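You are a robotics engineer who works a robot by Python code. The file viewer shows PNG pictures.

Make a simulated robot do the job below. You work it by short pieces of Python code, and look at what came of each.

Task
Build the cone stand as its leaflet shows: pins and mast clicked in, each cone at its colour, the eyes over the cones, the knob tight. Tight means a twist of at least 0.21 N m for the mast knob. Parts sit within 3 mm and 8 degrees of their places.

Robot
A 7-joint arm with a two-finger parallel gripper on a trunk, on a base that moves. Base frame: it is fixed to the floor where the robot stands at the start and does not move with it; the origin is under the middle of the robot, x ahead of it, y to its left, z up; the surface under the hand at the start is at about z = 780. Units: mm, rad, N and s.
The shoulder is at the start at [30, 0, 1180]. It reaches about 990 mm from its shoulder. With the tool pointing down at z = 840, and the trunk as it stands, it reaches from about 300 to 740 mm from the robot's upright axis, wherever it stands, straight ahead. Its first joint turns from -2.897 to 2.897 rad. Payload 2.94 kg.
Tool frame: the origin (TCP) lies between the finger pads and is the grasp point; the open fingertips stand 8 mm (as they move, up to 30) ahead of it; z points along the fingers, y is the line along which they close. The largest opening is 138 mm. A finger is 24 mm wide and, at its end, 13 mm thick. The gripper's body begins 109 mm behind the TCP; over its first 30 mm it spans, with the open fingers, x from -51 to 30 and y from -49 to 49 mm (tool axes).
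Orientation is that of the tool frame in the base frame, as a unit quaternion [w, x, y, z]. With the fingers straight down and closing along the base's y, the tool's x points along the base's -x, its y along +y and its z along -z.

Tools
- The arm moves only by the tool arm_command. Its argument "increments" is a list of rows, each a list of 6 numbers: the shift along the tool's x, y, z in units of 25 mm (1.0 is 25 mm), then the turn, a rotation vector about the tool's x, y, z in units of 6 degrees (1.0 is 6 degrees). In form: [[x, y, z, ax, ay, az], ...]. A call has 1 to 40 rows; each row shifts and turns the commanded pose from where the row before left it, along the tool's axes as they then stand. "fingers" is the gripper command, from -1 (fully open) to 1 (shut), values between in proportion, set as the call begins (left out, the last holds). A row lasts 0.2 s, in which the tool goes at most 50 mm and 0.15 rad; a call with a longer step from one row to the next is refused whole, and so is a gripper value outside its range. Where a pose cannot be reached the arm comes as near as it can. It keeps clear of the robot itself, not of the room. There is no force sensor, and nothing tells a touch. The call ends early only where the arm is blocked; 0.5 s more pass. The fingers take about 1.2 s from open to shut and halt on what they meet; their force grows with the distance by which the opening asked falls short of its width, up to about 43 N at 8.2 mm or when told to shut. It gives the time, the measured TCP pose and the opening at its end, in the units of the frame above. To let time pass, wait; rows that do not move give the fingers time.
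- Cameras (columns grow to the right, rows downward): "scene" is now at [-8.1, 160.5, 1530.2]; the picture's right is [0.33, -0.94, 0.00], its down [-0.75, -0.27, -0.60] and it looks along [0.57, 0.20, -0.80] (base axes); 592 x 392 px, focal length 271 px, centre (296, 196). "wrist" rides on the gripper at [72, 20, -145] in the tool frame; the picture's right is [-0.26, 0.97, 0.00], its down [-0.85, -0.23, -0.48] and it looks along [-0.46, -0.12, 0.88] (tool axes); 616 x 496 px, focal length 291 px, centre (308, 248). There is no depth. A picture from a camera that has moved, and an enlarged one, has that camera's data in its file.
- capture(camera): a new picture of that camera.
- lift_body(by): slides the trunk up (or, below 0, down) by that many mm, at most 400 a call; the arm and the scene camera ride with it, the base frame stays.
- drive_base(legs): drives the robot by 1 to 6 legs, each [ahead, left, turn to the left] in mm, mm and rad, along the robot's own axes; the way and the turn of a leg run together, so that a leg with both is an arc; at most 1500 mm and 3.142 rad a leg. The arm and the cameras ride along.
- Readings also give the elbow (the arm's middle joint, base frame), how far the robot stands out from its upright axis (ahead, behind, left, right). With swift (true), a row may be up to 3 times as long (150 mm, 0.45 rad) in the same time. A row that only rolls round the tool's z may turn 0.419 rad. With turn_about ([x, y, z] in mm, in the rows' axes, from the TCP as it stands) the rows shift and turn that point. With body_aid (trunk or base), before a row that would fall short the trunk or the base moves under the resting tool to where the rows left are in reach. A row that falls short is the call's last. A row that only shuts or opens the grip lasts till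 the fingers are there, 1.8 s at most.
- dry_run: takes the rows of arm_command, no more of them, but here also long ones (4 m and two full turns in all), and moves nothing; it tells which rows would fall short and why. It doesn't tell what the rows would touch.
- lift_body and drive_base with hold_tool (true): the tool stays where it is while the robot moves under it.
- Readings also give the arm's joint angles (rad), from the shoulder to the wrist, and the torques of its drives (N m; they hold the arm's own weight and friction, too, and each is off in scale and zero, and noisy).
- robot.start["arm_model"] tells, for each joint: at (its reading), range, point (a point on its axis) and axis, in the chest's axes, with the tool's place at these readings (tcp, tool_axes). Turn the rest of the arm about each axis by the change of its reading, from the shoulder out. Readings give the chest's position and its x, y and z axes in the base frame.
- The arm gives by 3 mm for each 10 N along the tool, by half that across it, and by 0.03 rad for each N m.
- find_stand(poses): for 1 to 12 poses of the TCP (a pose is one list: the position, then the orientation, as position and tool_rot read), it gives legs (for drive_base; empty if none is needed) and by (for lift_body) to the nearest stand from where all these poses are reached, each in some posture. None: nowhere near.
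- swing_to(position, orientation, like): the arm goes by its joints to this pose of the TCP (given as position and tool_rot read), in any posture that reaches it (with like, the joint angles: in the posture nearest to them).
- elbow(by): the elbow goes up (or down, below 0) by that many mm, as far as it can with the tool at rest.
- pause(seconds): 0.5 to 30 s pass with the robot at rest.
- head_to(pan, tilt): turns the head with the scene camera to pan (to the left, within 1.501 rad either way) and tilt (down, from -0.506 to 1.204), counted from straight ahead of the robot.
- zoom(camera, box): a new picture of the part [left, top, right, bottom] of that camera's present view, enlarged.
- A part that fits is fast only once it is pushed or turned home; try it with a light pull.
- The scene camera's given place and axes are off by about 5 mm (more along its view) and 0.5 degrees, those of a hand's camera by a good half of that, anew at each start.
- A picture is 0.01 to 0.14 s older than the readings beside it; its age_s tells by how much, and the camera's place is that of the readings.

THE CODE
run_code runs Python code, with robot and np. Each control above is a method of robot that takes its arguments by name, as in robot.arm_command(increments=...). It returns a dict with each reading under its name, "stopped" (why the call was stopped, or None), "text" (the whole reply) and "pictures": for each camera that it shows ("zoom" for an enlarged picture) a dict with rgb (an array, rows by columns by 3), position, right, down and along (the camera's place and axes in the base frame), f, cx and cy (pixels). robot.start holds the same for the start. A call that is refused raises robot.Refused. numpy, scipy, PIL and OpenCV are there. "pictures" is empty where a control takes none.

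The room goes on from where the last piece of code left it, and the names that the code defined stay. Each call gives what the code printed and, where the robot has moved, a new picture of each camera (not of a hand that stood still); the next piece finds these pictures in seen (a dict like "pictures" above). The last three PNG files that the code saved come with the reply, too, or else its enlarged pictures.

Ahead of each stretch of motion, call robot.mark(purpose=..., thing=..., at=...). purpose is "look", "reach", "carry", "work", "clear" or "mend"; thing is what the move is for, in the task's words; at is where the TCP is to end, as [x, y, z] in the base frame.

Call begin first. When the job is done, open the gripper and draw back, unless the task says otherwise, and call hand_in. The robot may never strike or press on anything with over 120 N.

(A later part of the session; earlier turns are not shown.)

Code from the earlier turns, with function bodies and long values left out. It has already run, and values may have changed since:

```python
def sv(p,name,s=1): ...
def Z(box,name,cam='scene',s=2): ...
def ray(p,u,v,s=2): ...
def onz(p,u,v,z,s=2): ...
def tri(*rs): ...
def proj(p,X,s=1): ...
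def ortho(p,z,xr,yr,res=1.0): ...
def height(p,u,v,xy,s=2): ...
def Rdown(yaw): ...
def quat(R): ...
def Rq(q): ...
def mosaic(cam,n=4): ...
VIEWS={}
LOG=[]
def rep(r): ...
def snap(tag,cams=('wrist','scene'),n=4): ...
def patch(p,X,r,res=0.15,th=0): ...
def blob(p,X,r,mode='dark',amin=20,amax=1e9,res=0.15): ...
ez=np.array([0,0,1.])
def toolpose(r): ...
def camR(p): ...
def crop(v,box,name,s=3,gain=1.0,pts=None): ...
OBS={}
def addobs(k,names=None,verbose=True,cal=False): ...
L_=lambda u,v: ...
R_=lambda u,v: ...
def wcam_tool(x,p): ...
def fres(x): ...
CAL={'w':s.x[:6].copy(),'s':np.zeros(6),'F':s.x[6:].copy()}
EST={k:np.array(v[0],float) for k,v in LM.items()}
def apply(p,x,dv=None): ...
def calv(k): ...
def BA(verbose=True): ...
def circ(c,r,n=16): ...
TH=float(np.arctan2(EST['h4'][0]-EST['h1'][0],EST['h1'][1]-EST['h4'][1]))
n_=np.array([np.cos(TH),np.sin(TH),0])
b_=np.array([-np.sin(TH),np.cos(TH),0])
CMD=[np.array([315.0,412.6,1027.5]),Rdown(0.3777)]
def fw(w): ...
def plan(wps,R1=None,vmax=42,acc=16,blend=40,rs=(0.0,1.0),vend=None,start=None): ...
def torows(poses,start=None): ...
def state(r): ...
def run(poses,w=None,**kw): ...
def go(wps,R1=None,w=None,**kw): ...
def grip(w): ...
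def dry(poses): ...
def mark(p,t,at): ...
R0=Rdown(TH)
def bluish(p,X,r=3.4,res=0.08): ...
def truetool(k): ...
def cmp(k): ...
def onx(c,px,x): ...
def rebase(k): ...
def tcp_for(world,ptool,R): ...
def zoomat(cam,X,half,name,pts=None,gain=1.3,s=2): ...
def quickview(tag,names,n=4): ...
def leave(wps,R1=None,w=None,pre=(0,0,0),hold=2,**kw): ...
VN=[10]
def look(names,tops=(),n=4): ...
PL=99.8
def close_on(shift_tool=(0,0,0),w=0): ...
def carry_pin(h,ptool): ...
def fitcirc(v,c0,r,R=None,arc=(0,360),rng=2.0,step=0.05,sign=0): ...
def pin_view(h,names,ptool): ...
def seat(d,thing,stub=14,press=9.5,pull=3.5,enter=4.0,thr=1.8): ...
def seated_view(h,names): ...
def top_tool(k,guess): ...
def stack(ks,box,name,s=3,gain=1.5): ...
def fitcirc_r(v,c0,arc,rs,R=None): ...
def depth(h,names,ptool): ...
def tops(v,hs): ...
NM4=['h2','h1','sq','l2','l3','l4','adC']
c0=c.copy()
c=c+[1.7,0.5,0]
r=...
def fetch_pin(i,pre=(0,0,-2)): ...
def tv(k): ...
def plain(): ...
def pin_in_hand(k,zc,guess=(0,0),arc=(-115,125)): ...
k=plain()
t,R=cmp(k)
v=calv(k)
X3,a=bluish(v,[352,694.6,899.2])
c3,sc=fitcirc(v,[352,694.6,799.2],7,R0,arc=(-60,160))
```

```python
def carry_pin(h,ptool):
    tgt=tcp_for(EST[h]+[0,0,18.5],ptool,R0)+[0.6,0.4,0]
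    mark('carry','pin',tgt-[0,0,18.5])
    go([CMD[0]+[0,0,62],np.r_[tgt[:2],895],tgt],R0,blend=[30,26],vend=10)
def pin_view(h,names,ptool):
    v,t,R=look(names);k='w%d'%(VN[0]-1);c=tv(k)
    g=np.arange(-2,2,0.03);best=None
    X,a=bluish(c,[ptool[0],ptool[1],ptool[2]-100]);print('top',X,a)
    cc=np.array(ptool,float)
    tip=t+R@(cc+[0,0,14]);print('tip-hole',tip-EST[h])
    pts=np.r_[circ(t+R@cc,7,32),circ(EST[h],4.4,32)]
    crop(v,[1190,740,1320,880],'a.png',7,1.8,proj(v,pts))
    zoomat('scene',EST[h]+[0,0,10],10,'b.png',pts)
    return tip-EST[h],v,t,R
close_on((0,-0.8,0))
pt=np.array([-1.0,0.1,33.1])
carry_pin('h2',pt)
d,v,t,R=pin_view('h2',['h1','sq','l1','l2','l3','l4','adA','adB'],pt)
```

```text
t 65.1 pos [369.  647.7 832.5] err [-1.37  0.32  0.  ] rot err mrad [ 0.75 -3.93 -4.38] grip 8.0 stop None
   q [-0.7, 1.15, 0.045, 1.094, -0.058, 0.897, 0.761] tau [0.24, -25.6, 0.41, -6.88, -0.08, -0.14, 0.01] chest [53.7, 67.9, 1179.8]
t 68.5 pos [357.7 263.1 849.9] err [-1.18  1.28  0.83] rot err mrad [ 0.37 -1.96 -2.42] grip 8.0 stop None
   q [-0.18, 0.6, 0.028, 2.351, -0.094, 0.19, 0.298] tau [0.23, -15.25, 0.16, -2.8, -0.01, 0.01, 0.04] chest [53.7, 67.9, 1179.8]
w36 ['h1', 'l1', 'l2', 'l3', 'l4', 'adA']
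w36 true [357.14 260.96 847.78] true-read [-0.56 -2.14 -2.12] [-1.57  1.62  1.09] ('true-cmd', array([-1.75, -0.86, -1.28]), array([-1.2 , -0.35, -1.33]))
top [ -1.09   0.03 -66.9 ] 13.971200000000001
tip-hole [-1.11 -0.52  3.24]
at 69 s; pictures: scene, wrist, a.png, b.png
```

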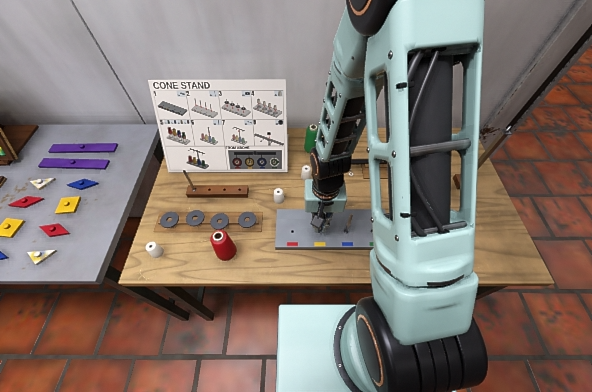

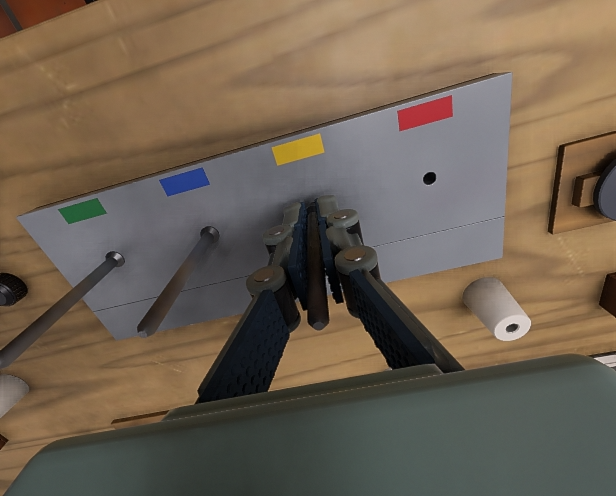

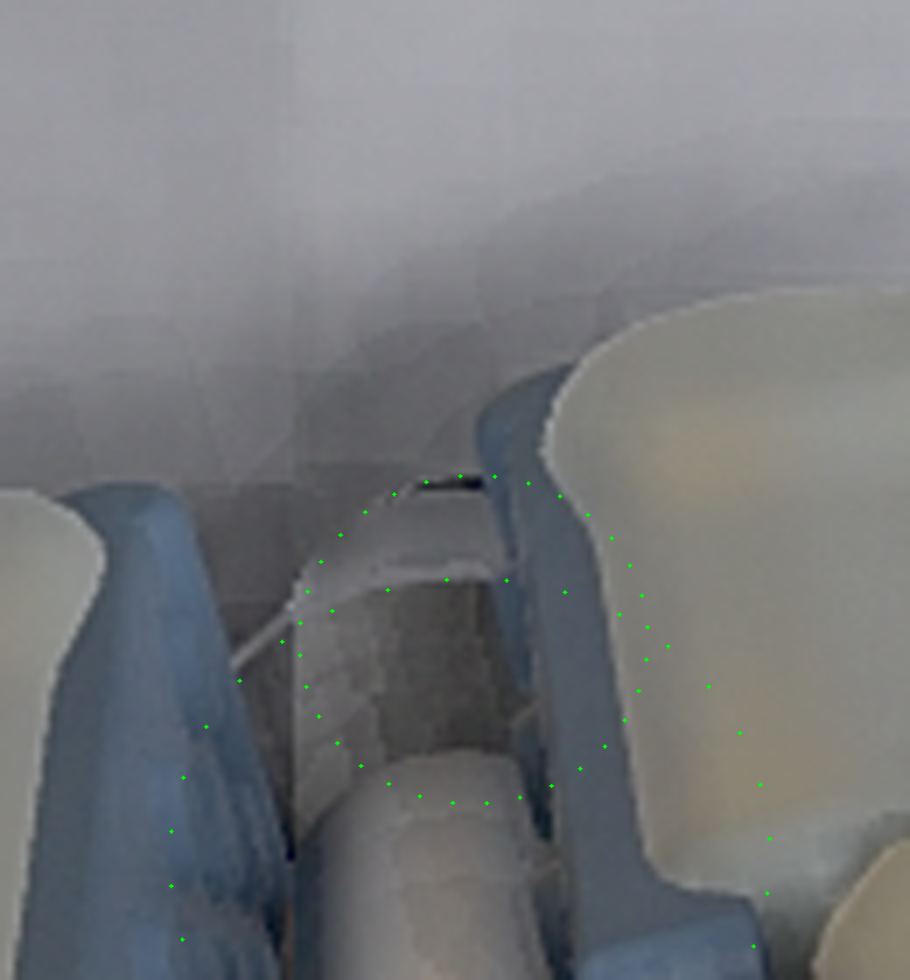

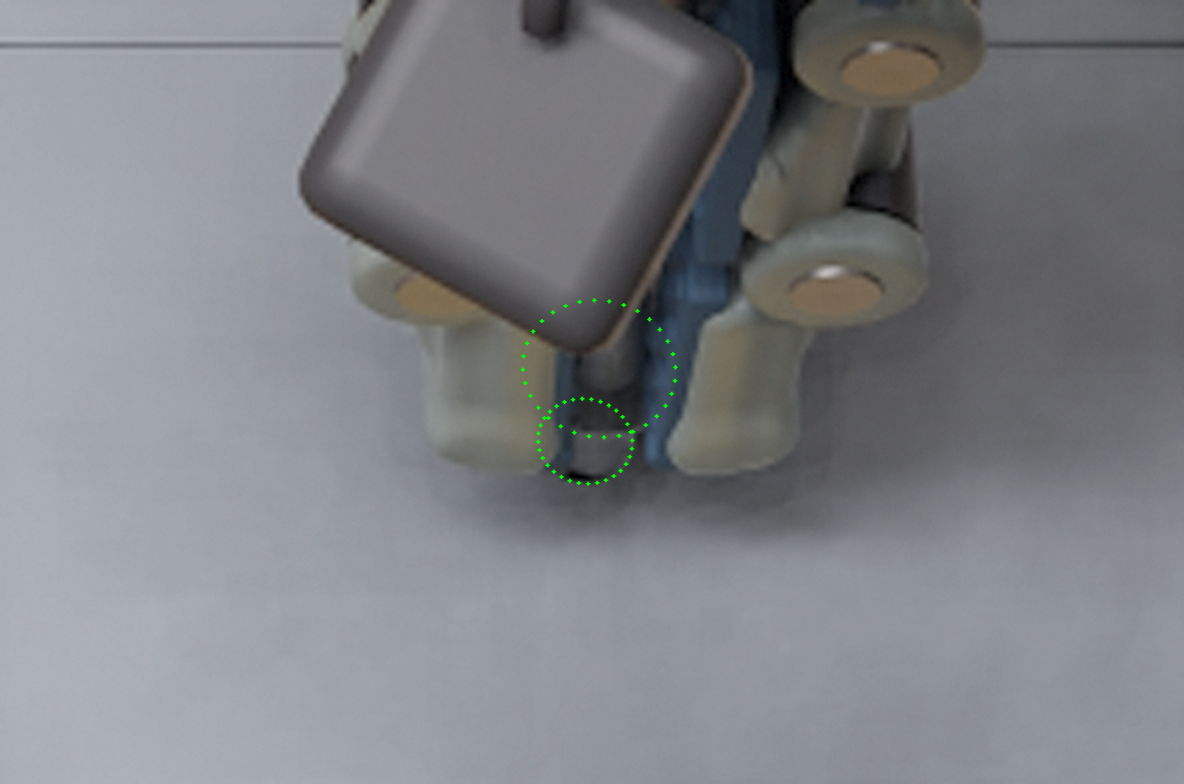

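```python
def seat(d,thing,stub=14,press=12,pull=1.3,enter=4.0,thr=3.0):
    c=CMD[0]-np.r_[d[:2],0];zm=c[2]-d[2];Rr=CMD[1]
    tau0=LOG[-1]['joint torques'][1]
    mark('work',thing,np.r_[c[:2],zm-stub])
    r=run([(np.r_[c[:2],z],Rr) for z in (c[2]-0.3,zm+min(1.5,d[2]-0.5),zm-1,zm-enter)])
    if r['joint torques'][1]-tau0>thr: print('MISSED the mouth');return False
    zs=list(np.linspace(zm-enter,zm-stub-press,6)[1:])
    r=run([(np.r_[c[:2],z]-n_*max(0,zm-stub-z)*0.04,Rr) for z in zs]);zp_=r['position'][2]
    print('press dtau',r['joint torques'][1]-tau0)
    r=run([(np.r_[c[:2],z],Rr) for z in (zm-stub-5,zm-stub-1,zm-stub+pull)])
    print('pull dtau',r['joint torques'][1]-tau0,'rise',r['position'][2]-zp_)
    return True
def seated_view(h,names,hs):
    v,t,R=look(names);tops(v,hs);print('hand-hole',t-EST[h])
    crop(v,[400,700,2000,1500],'a.png',0.8,1.5,proj(v,np.concatenate([np.r_[circ(EST[x],7),[EST[x]+[0,0,100]]] for x in hs])));return v,t,R
ok=seat(d+[0.1,0,0],'pin',pull=0.5)
v,t,R=seated_view('h2',['h1','l1','l2','l3','l4','adA'],['h2','h3'])
```

```text
t 69.8 pos [359.4 262.3 843.1] err [-0.5  -0.05  1.28] rot err mrad [ 2.71 -3.55 -2.42] grip 8.0 stop None
   q [-0.176, 0.618, 0.026, 2.346, -0.096, 0.176, 0.297] tau [0.78, -13.67, 0.13, -2.41, -0.08, 0.2, 0.0] chest [53.7, 68.0, 1179.8]
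t 71.0 pos [359.4 261.3 830. ] err [-0.05 -0.87 10.18] rot err mrad [ 3.46 -7.48 -6.35] grip 8.0 stop None
   q [-0.185, 0.663, 0.019, 2.334, -0.096, 0.141, 0.3] tau [0.34, -4.27, -0.1, -0.47, -0.06, -0.28, 0.02] chest [50.3, 67.1, 1179.8]
press dtau 10.98
t 71.8 pos [359.5 261.3 830.1] err [-0.4  -1.05 -2.22] rot err mrad [ 0.37 -1.96 -4.38] grip 8.0 stop None
   q [-0.18, 0.656, 0.023, 2.339, -0.094, 0.145, 0.297] tau [0.29, -17.29, -0.25, -2.46, 0.01, 0.37, 0.06] chest [54.0, 69.1, 1178.7]
pull dtau -2.039999999999999 rise 0.10000000000002274
w37 ['h1', 'l1', 'l2', 'l3', 'l4', 'adA']
w37 true [359.15 261.8  829.36] true-read [-0.35  0.5  -0.74] [ 2.1  -0.16  2.33] ('true-cmd', array([-0.75, -0.55, -2.96]), array([ 2.47, -2.12, -2.06]))
   top h2 n,b on plane -0.2 0.03 area 13.4
   top h3 n,b on plane -0.21 0.97 area 17.3
hand-hole [-0.03 -0.09 31.88]
at 72 s; pictures: scene, wrist, a.png
```

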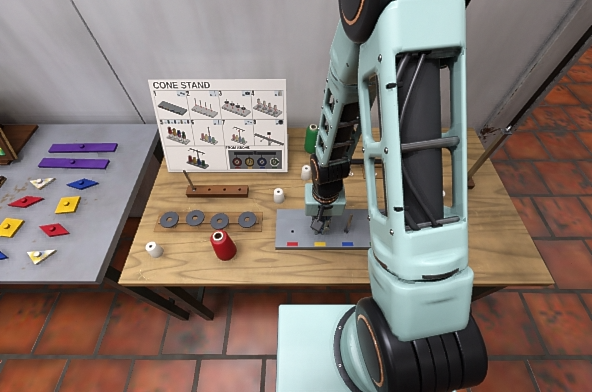

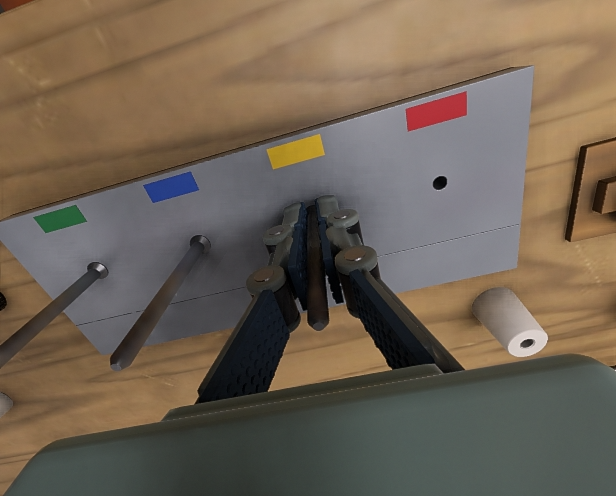

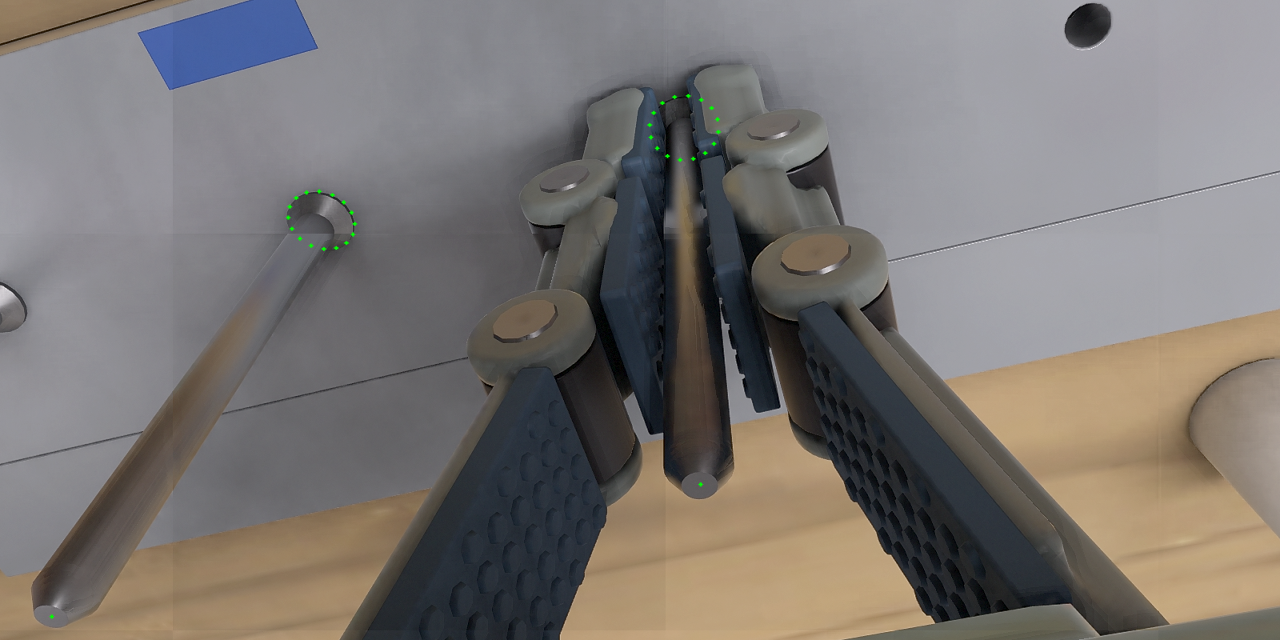

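```python
EST['p3']=np.array([351.7,695.0,899.2])
OBS={k:v for k,v in OBS.items() if k[1]!='p3'}
fetch_pin(3)
k=plain();t,R=cmp(k);cc,X=pin_in_hand(k,t[2]-799.2)
```

```text
t 76.6 pos [350.6 694.4 832.9] err [-1.1 -0.6  0.4] rot err mrad [ 0.37 -1.96 -4.38] grip 21.4 stop None
   q [-0.742, 1.267, 0.091, 0.848, -0.103, 1.03, 0.827] tau [0.75, -26.7, 0.72, -7.04, -0.04, -0.18, -0.02] chest [53.5, 68.6, 1179.1]
w38 true [351.38 695.33 831.67] true-read [ 0.78  0.93 -1.23] [-0.8   0.94  0.75] ('true-cmd', array([-0.32,  0.33, -0.83]), array([-0.43, -1.02, -3.63]))
collar [-2.46 -0.38 32.47] 4.846553 top [ -3.65  -1.11 -67.53] 23.5264
at 77 s; pictures: scene, wrist, a.png
```

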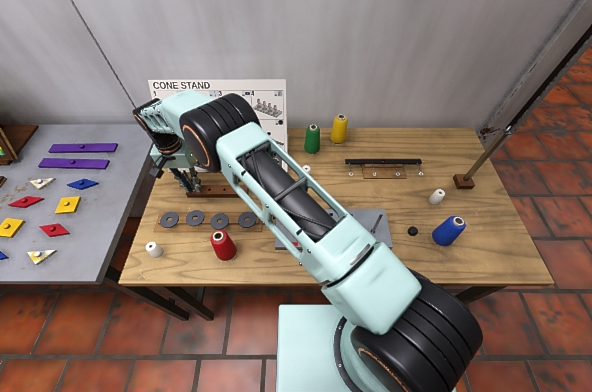

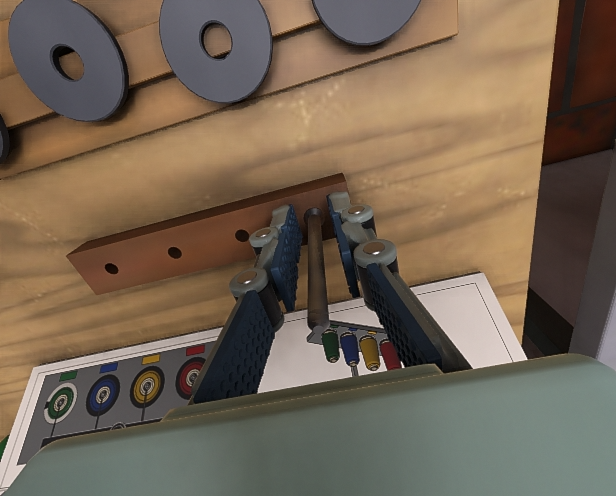

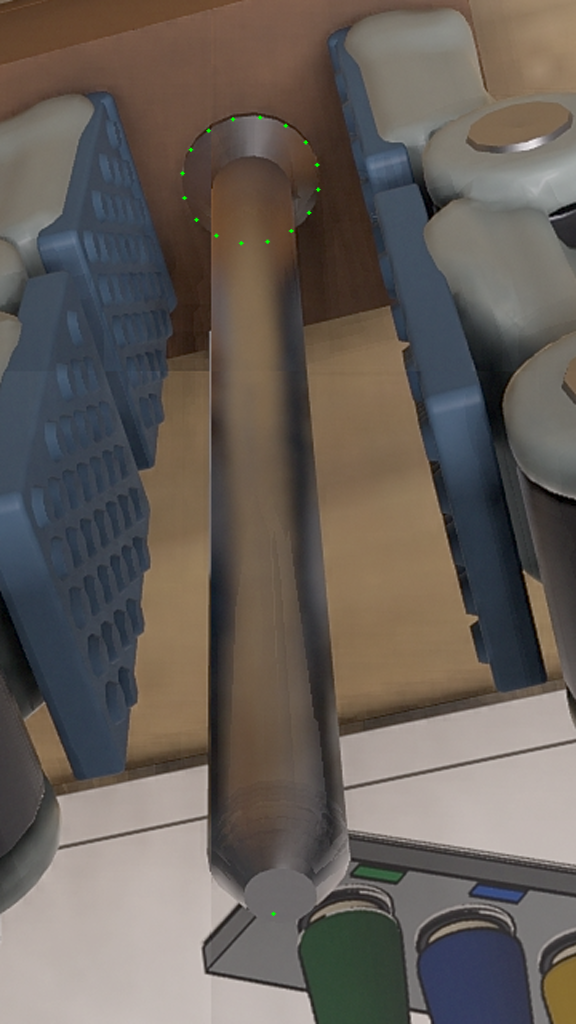

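```python
close_on((-1.3,-0.4,-0.6))
pt=np.array([-1.0,0.1,33.1])
CMD[0]=CMD[0]+[-1.0,-0.4,-0.8]
carry_pin('h1',pt)
d,v,t,R=pin_view('h1',['sq','l1','l2','l3','l4','adA','adB'],pt)
```

```text
t 77.5 pos [353.8 694.3 832.7] err [ 0.74 -0.81 -0.4 ] rot err mrad [-1.96 -0.37 -4.38] grip 8.0 stop None
   q [-0.74, 1.271, 0.091, 0.838, -0.103, 1.038, 0.824] tau [0.3, -26.64, 0.51, -7.23, -0.07, -0.14, 0.05] chest [53.5, 68.7, 1179.1]
t 80.7 pos [331.9 336.5 849.4] err [2.45 0.26 0.42] rot err mrad [-1.96 -0.37 -4.38] grip 8.0 stop None
   q [-0.356, 0.628, 0.068, 2.26, -0.164, 0.257, 0.574] tau [0.07, -15.6, 0.07, -3.04, -0.09, -0.16, 0.03] chest [53.0, 70.0, 1179.8]
w39 ['sq', 'l1', 'l2', 'l3']
w39 true [332.17 335.89 849.32] true-read [ 0.27 -0.61 -0.08] [1.74 0.59 2.98] ('true-cmd', array([ 2.72, -0.36,  0.34]), array([-0.23,  0.22, -1.4 ]))
top [  0.3    0.19 -66.9 ] 13.120000000000001
tip-hole [3.27 0.01 4.85]
at 81 s; pictures: scene, wrist, a.png, b.png
```

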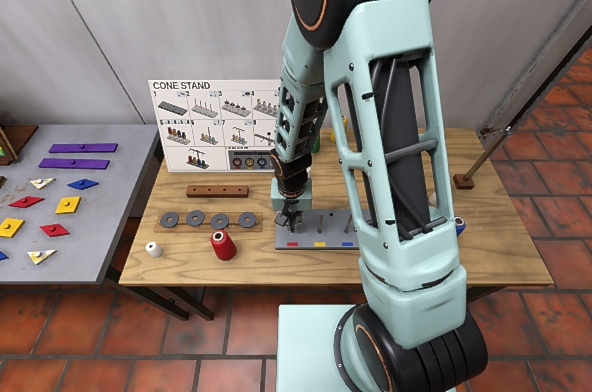

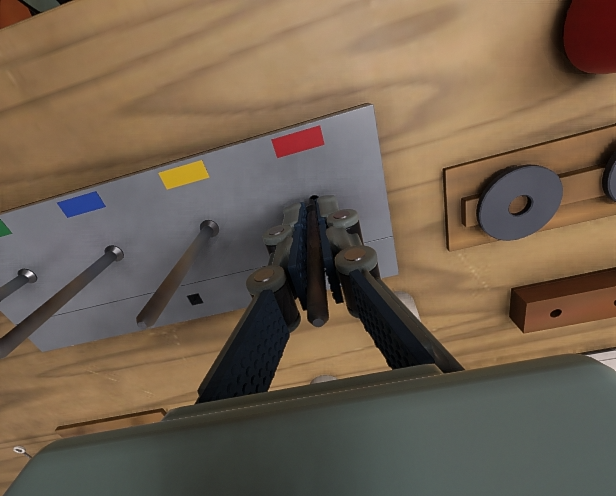

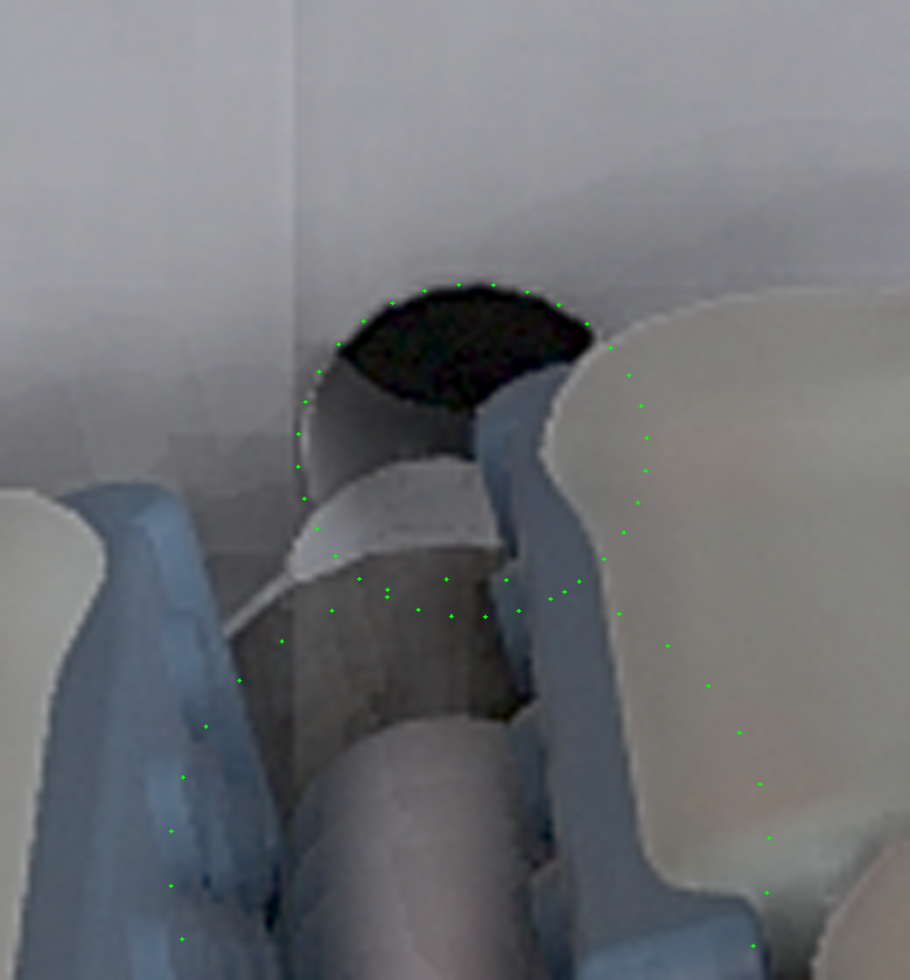

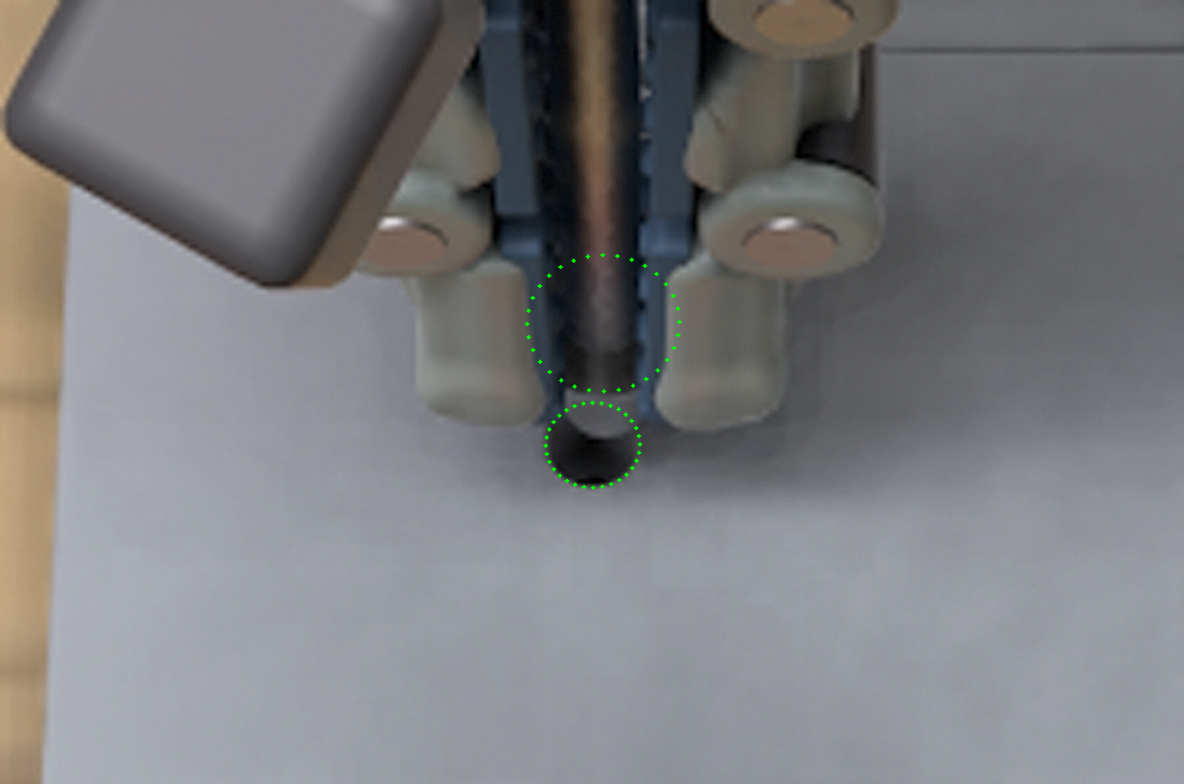

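```python
d=2.4*n_-1.2*b_+4.3*ez
ok=seat(d,'pin',pull=0.3)
v,t,R=seated_view('h1',['sq','l1','l2','l3','l4','adA'],['h1','h2'])
```

```text
t 81.6 pos [328.4 335.4 844.2] err [ 1.63 -1.08  3.52] rot err mrad [-1.96 -0.37 -4.38] grip 8.0 stop None
   q [-0.368, 0.639, 0.063, 2.269, -0.162, 0.237, 0.581] tau [1.35, -12.24, -0.04, -2.97, -0.12, -0.38, -0.05] chest [52.5, 69.7, 1180.0]
MISSED the mouth
w40 ['sq', 'l1', 'l2', 'l3']
w40 true [327.76 335.17 844.08] true-read [-0.64 -0.23 -0.12] [1.2  0.48 1.79] ('true-cmd', array([ 0.99, -1.3 ,  3.4 ]), array([-0.76,  0.11, -2.59]))
   top h1 n,b on plane -0.27 -0.69 area 34.2
   top h2 n,b on plane 0.22 1.16 area 18.2
hand-hole [-1.98 -1.12 46.68]
at 82 s; pictures: scene, wrist, a.png
```

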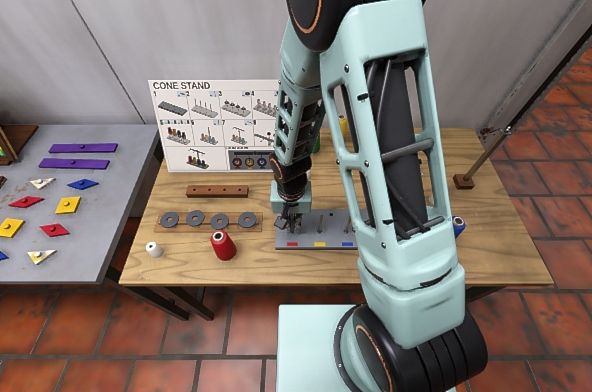

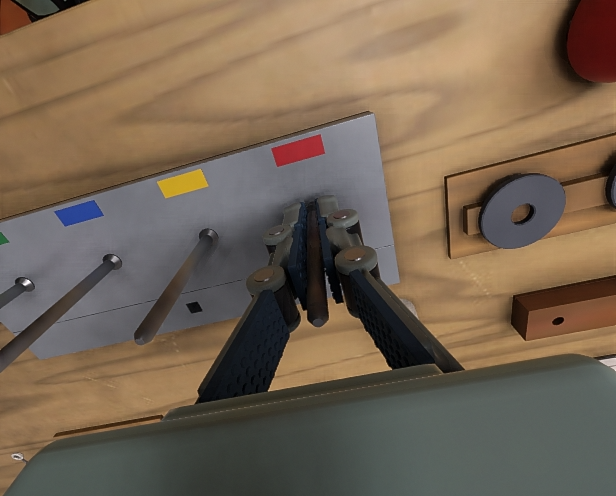

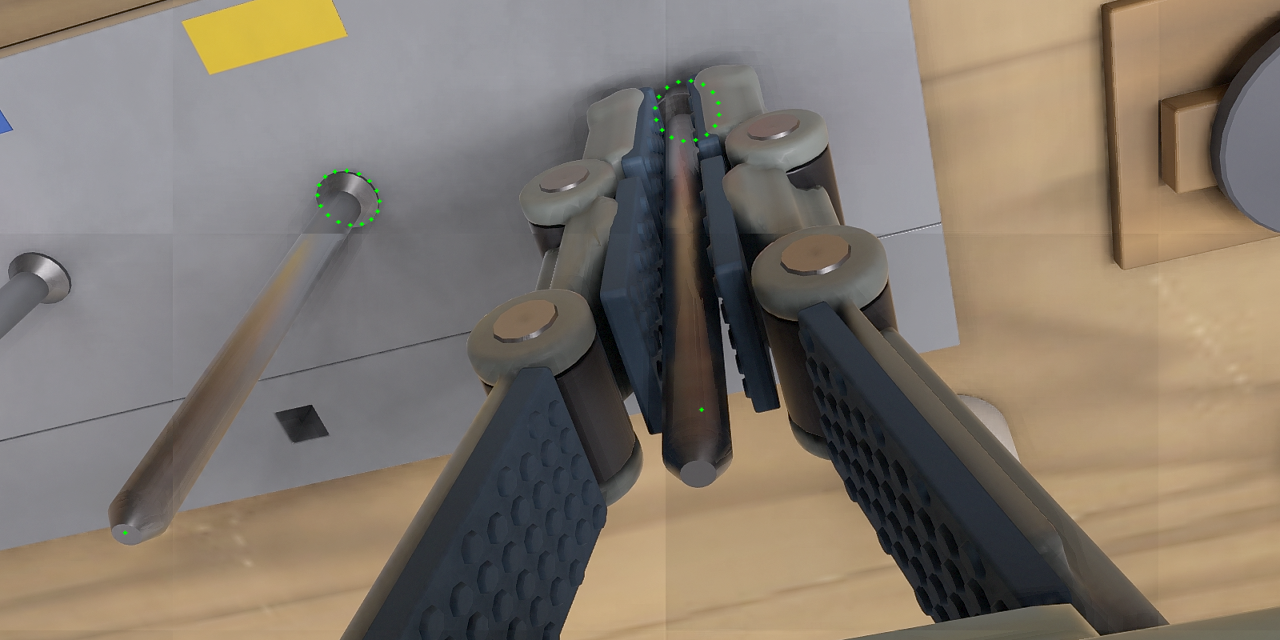

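```python
mark('mend','pin',CMD[0]+[1.5,0.8,-10])
c0=CMD[0].copy();c=c0+[1.45,0.75,0];zm=c0[2]+4.0
r=run([(np.r_[c0[:2],zm+1],R0),(np.r_[c[:2],zm+1.3],R0),(np.r_[c[:2],zm+1],R0),(np.r_[c[:2],zm-1.5],R0),(np.r_[c[:2],zm-4.5],R0)])
def press_home(c,zm,thing,tau0,stub=14,press=12,pull=0.3):
    Rr=CMD[1];mark('work',thing,np.r_[c[:2],zm-stub])
    r=run([(np.r_[c[:2],z]-n_*max(0,zm-stub-z)*0.04,Rr) for z in np.linspace(CMD[0][2],zm-stub-press,6)[1:]]);zp_=r['position'][2]
    print('press dtau',r['joint torques'][1]-tau0)
    r=run([(np.r_[c[:2],z],Rr) for z in (zm-stub-5,zm-stub-1,zm-stub+pull)])
    print('pull dtau',r['joint torques'][1]-tau0,'rise',r['position'][2]-zp_)
if r['joint torques'][1]<-13.3 and r['position'][2]<842.5:
    press_home(c,zm,'pin',-15.6)
v,t,R=seated_view('h1',['sq','l1','l2','l3','l4','adA'],['h1','h2'])
```

```text
t 82.8 pos [329.9 337.6 844.5] err [1.68 0.37 4.32] rot err mrad [ 2.71 -3.55 -6.35] grip 8.0 stop None
   q [-0.37, 0.642, 0.061, 2.264, -0.162, 0.237, 0.581] tau [-0.13, -12.87, 0.35, -2.37, -0.08, -0.09, 0.05] chest [52.8, 69.7, 1179.9]
w41 ['sq', 'l1', 'l2', 'l3']
w41 true [329.41 336.81 843.33] true-read [-0.49 -0.79 -1.17] [-2.25  2.19  3.5 ] ('true-cmd', array([ 1.18, -0.41,  3.15]), array([ 0.46, -1.37, -2.85]))
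   top h1 n,b on plane 0.24 0.56 area 33.0
   top h2 n,b on plane 0.05 0.94 area 18.4
hand-hole [-0.36  0.57 45.94]
at 83 s; pictures: scene, wrist, a.png
```

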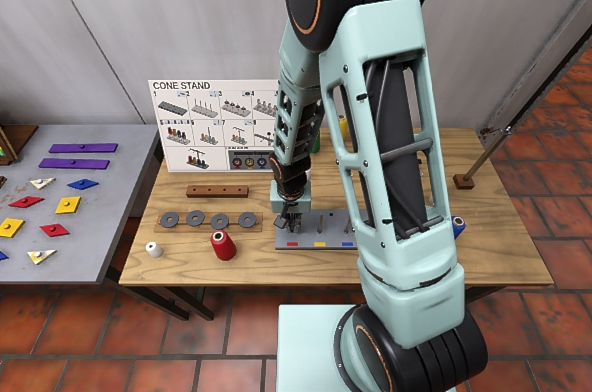

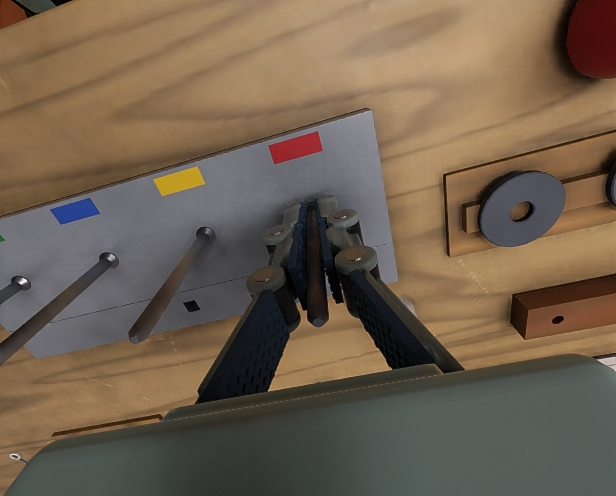

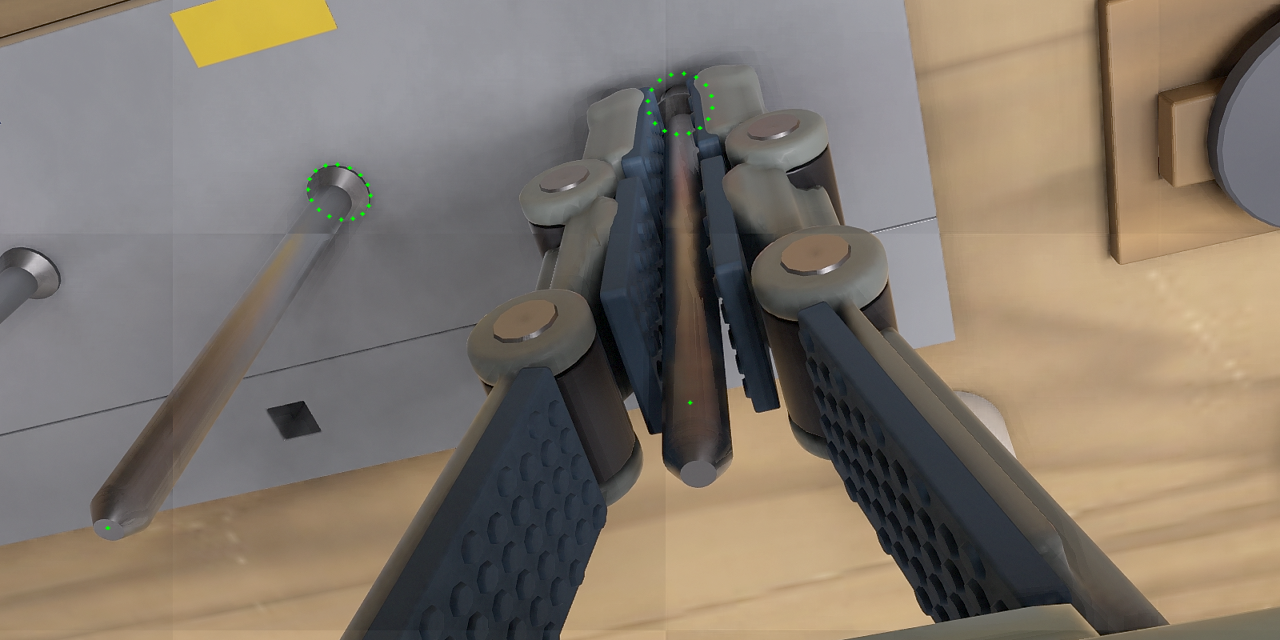

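```python
c0=CMD[0].copy();c=c0-1.0*b_-0.15*n_
r=run([(np.r_[(c0-0.5*b_)[:2],zm-3],R0),(np.r_[c[:2],zm-3],R0),(np.r_[c[:2],zm-4],R0),(np.r_[c[:2],zm-5.5],R0)])
if r['position'][2]<842:
    press_home(c,zm-0.5,'pin',-15.6)
v,t,R=seated_view('h1',['sq','l1','l2','l3','l4','adA'],['h1','h2'])
```

```text
t 84.1 pos [331.1 336.5 842.4] err [2.65 0.26 3.22] rot err mrad [ 1.12 -5.89 -4.38] grip 8.0 stop None
   q [-0.37, 0.648, 0.058, 2.265, -0.164, 0.227, 0.581] tau [-0.16, -13.48, 0.35, -1.53, -0.02, 0.71, 0.06] chest [53.0, 69.9, 1179.8]
w42 ['sq', 'l1', 'l2', 'l3']
w42 true [329.97 336.39 840.88] true-read [-1.13 -0.11 -1.52] [-0.09  0.28  2.  ] ('true-cmd', array([1.52, 0.14, 1.7 ]), array([ 1.03, -5.61, -2.38]))
   top h1 n,b on plane -0.11 0.18 area 31.4
   top h2 n,b on plane -0.06 1.5 area 17.8
hand-hole [ 0.2   0.13 43.47]
at 84 s; pictures: scene, wrist, a.png
```

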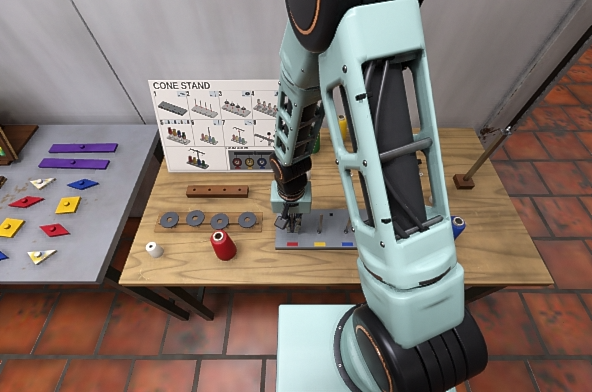

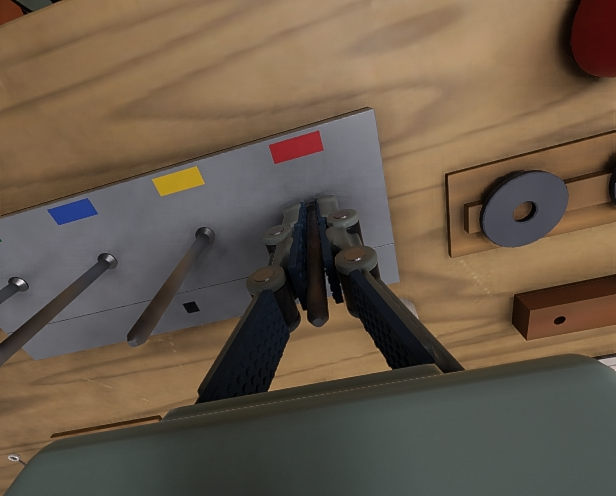

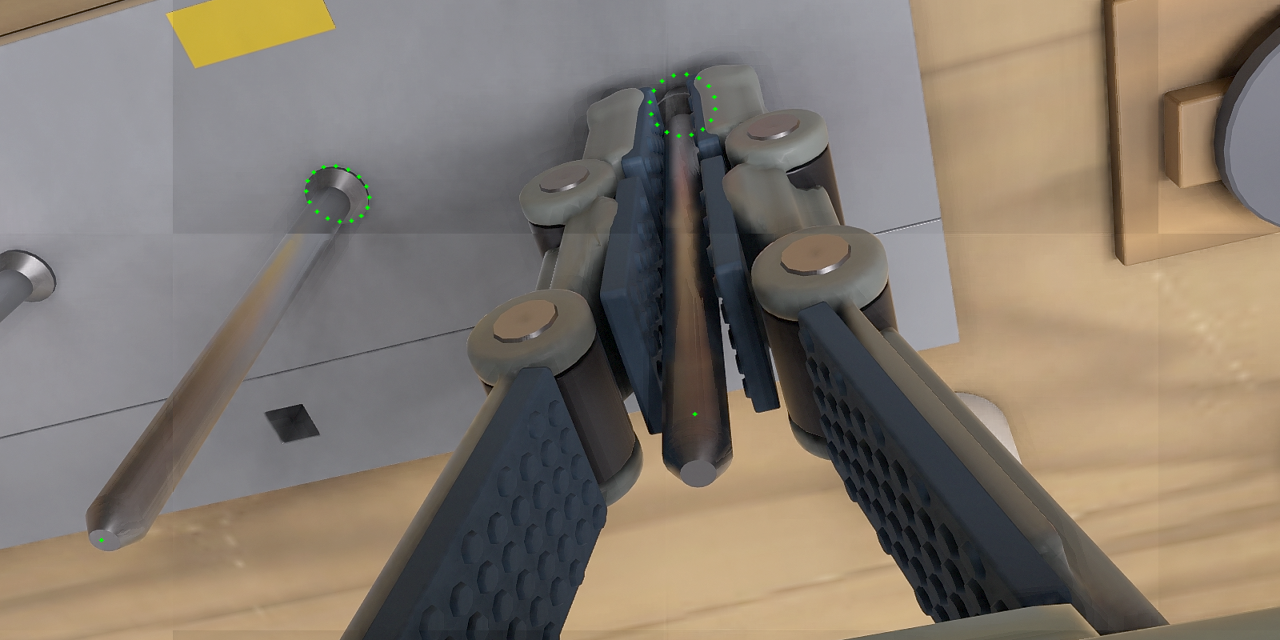

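```python
c=c+0.7*n_
press_home(c,843.7,'pin',-15.8,pull=0.8)
v,t,R=seated_view('h1',['sq','l1','l2','l3','l4','adA'],['h1','h2'])
```

```text
t 85.4 pos [330.6 337.4 830. ] err [ 1.94  1.08 12.3 ] rot err mrad [ 5.8  -9.07 -2.42] grip 8.0 stop None
   q [-0.379, 0.686, 0.047, 2.258, -0.166, 0.192, 0.581] tau [0.36, -2.16, -0.3, 1.44, -0.05, 0.64, 0.03] chest [51.4, 68.1, 1181.9]
press dtau 13.64
t 86.1 pos [330.9 337.5 830. ] err [ 1.8  1.  -0.5] rot err mrad [ 2.34 -1.59 -2.05] grip 8.0 stop None
   q [-0.372, 0.681, 0.052, 2.258, -0.164, 0.201, 0.578] tau [1.66, -17.27, -0.1, -1.77, -0.12, 1.0, -0.04] chest [52.9, 69.6, 1180.5]
pull dtau -1.4699999999999989 rise 0.0
w43 ['sq', 'l1', 'l2', 'l3']
w43 true [330.23 336.39 829.19] true-read [-0.67 -1.11 -0.81] [-0.21  0.97 -0.08] ('true-cmd', array([ 1.13, -0.11, -1.31]), array([ 2.13, -0.62, -2.13]))
   top h1 n,b on plane -0.01 0.09 area 13.2
   top h2 n,b on plane 0.28 1.21 area 18.6
hand-hole [ 0.48  0.14 31.78]
at 86 s; pictures: scene, wrist, a.png
```

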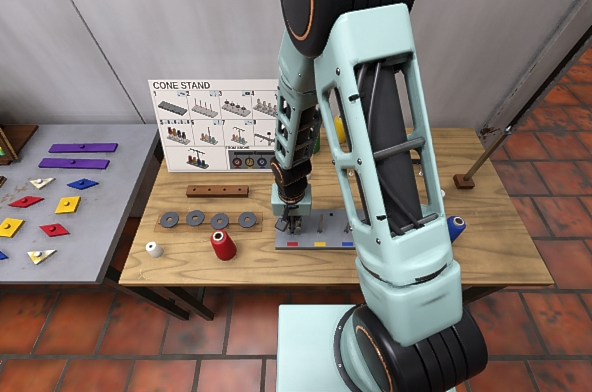

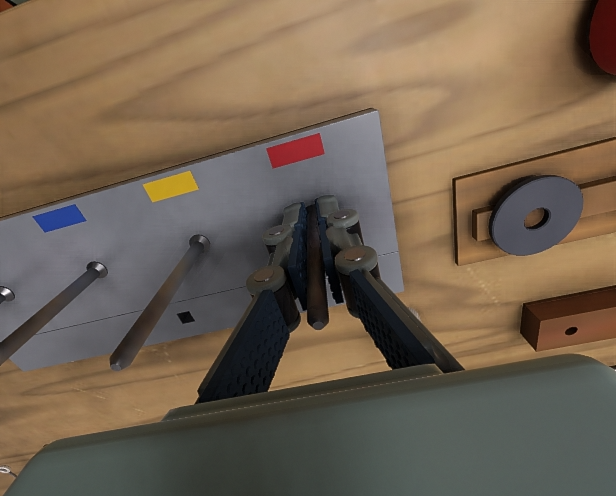

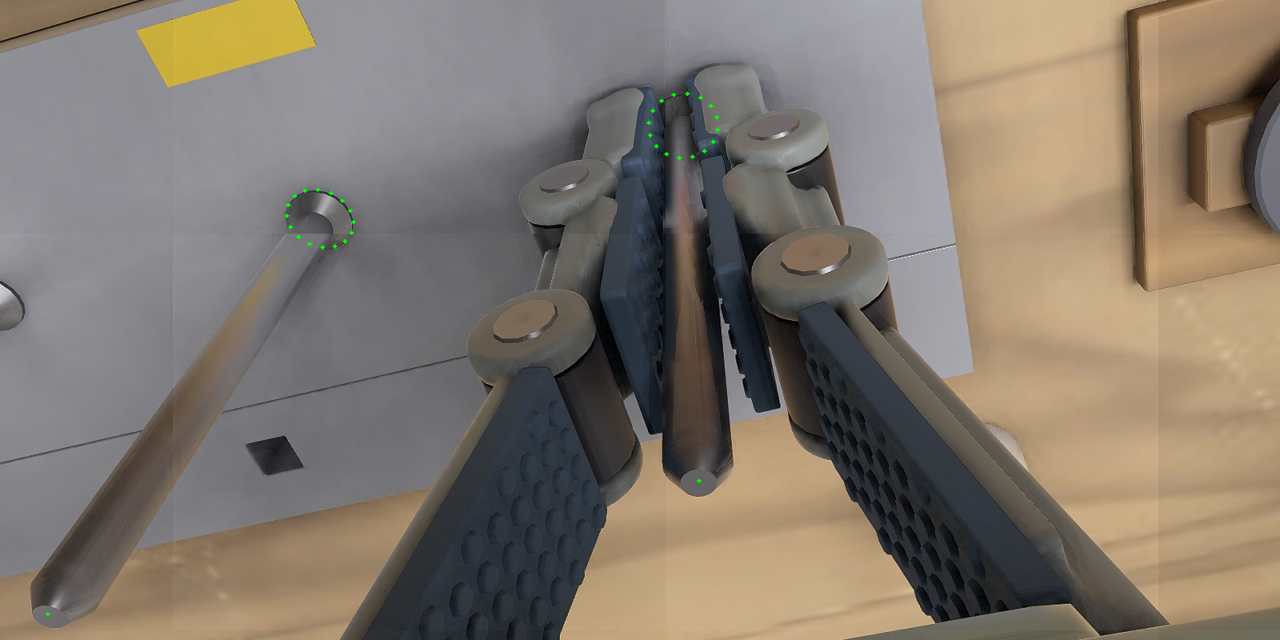

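```python
D0=np.array([[316.5,483,797],[280.5,558,797],[263,634,797],[229,704.5,797.]])
vis={0:['w1','w2','w10','w39','w43','s1'],1:['w1','w35','w38','s1'],2:['w1','w38','s1','w35'],3:['w1','s1','s0']}
DISC=[]
for i in range(4):
    rs=[]
    for k in vis[i]:
        v=calv(k);cam=v['position'];az=np.degrees(np.arctan2(*(D0[i]-cam)[1::-1]))
        c1,sc=fitcirc(v,D0[i],28,None,arc=(az-85,az+85),rng=3)
        c2,sc2=fitcirc(v,c1,8.25,None,arc=(az+100,az+260),rng=2)
        print(i,k,c1,round(float(sc),1),c2,round(float(sc2),1));rs.append(ray(v,*proj(v,c2),1))
    print('  tri',tri(*rs))
crop(calv('w43'),[1800,620,2400,1100],'a.png',2,1.3,proj(calv('w43'),np.r_[circ(D0[0],28,32),circ(D0[0],8.25)]))
crop(calv('w38'),[0,0,1200,560],'b.png',1.1,1.3,proj(calv('w38'),np.r_[circ(D0[1],28,32),circ(D0[2],28,32)]))
```

```text
0 w1 [317.38 481.62 797.  ] 5.8 [317.43 481.74 797.  ] 6.6
0 w2 [317.48 481.93 797.  ] 7.6 [317.36 481.81 797.  ] 7.8
0 w10 [317.18 481.88 797.  ] 6.8 [317.18 481.66 797.  ] 7.0
0 w39 [317.12 482.02 797.  ] 8.0 [317.24 482.57 797.  ] 6.2
0 w43 [317.18 481.57 797.  ] 8.3 [317.24 482.46 797.  ] 6.2
0 s1 [317.27 482.12 797.  ] 4.4 [317.51 482.34 797.  ] 4.2
  tri (array([317.19, 481.92, 797.63]), [0.33, 0.2, 0.03, 0.19, 0.16, 0.16])
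1 w1 [281.18 557.38 797.  ] 6.9 [281.29 557.59 797.  ] 7.1
1 w35 [280.98 558.12 797.  ] 4.0 [280.93 557.96 797.  ] 7.1
1 w38 [282.32 559.08 797.  ] 6.1 [282.38 558.79 797.  ] 6.8
1 s1 [280.93 557.88 797.  ] 4.4 [281.14 558.26 797.  ] 4.2
  tri (array([281.48, 558.12, 796.52]), [0.33, 0.68, 0.94, 0.4])
2 w1 [263.38 633.88 797.  ] 6.9 [263.32 634.26 797.  ] 6.0
2 w38 [264.48 635.83 797.  ] 4.6 [263.98 635.43 797.  ] 8.1
2 s1 [263.02 634.73 797.  ] 4.9 [263.19 634.89 797.  ] 4.5
2 w35 [265.43 634.92 797.  ] 0.5 [263.18 634.81 797.  ] 7.6
  tri (array([263.44, 635.02, 796.24]), [0.25, 0.51, 0.29, 0.45])
3 w1 [229.28 704.38 797.  ] 6.9 [229.11 705.04 797.  ] 5.8
3 s1 [229.03 705.42 797.  ] 4.5 [228.97 706.54 797.  ] 4.2
3 s0 [228.97 705.27 797.  ] 4.6 [229.09 706.34 797.  ] 4.0
  tri (array([229.2 , 706.72, 796.04]), [0.7, 0.41, 0.31])
at 86 s; pictures: a.png, b.png
```

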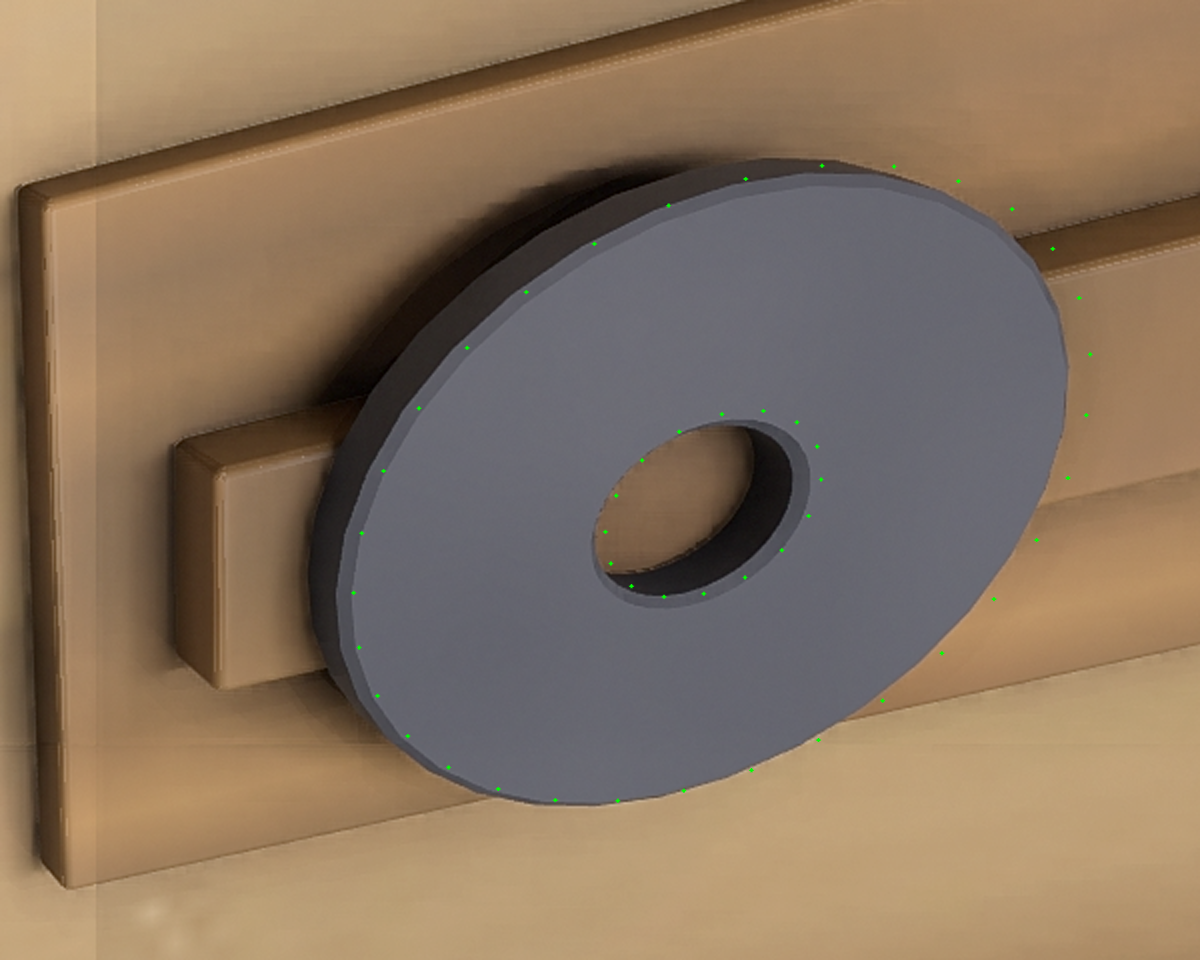

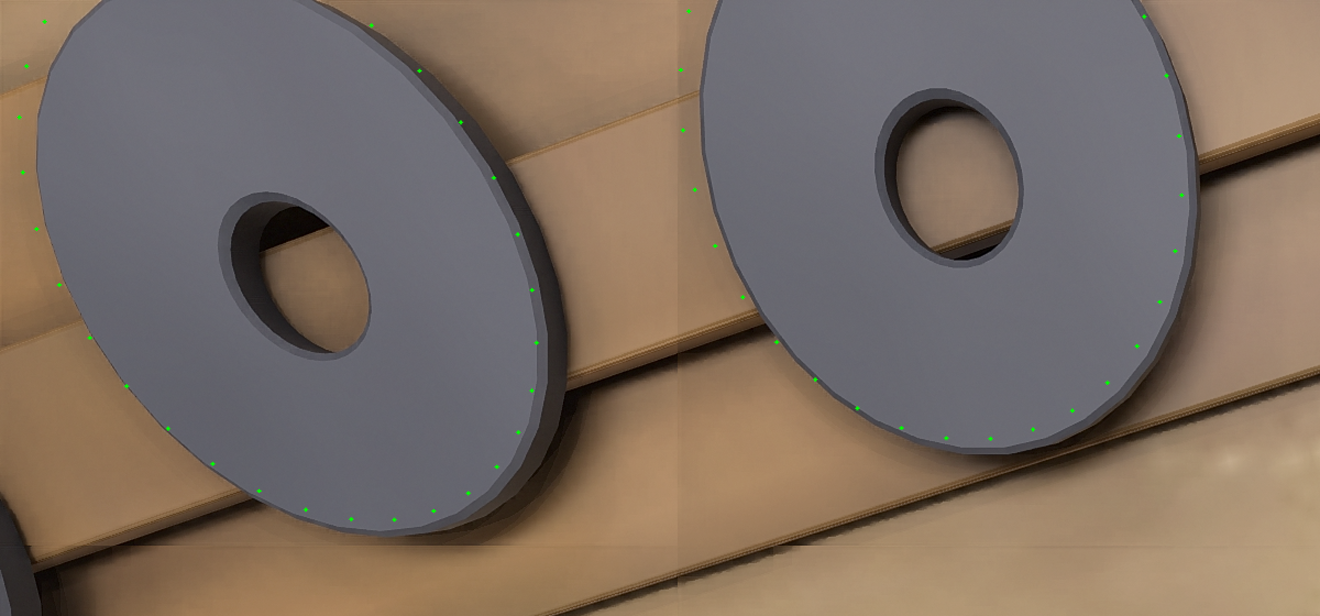

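```python
DISC=np.array([[317.25,481.9,797.3],[281.2,557.7,797.3],[263.3,634.3,797.3],[229.1,704.8,797.3]])
R1=Rdown(TH+np.pi/2)
CMD[0]=CMD[0]+[0.6,-0.2,0.4]
tgt=np.r_[DISC[0][:2],816]
mark('reach','disc',tgt)
leave([np.r_[CMD[0][:2],952],np.r_[tgt[:2],952],tgt],R1,w=68,pre=(0,0,-1.5),blend=[22,60],vend=12,rs=(0.05,0.85))
k=plain();t,R=cmp(k);c=tv(k)
cc,sc=fitcirc(c,R.T@(DISC[0]-t),8.25,None,arc=(0,360),rng=3);print(cc,sc,R.T@(DISC[0]-t))
crop(c,[800,600,1800,1300],'a.png',1.3,1.5,proj(c,np.r_[circ(cc,8.25),circ(cc,28,32)]))
zs=zoomat('scene',DISC[0]+[0,0,20],30,'b.png')
```

```text
t 90.2 pos [317.3 481.8 818.3] err [ 0.05 -0.1   2.3 ] rot err mrad [-4.43  0.6  -6.6 ] grip 68.0 stop None
   q [-0.353, 0.887, 0.386, 1.871, -0.637, 0.515, -0.384] tau [0.07, -19.7, 2.78, -4.04, -0.14, -0.13, 0.04] chest [52.7, 69.2, 1180.1]
w44 true [317.59 483.08 817.21] true-read [ 0.29  1.28 -1.09] [-0.9   0.24  0.2 ] ('true-cmd', array([0.34, 1.18, 1.21]), array([-5.33,  0.83, -6.4 ]))
[-0.14 -0.09 19.91] 5.827617 [ 0.89  0.69 19.91]
at 90 s; pictures: scene, wrist, a.png, b.png
```

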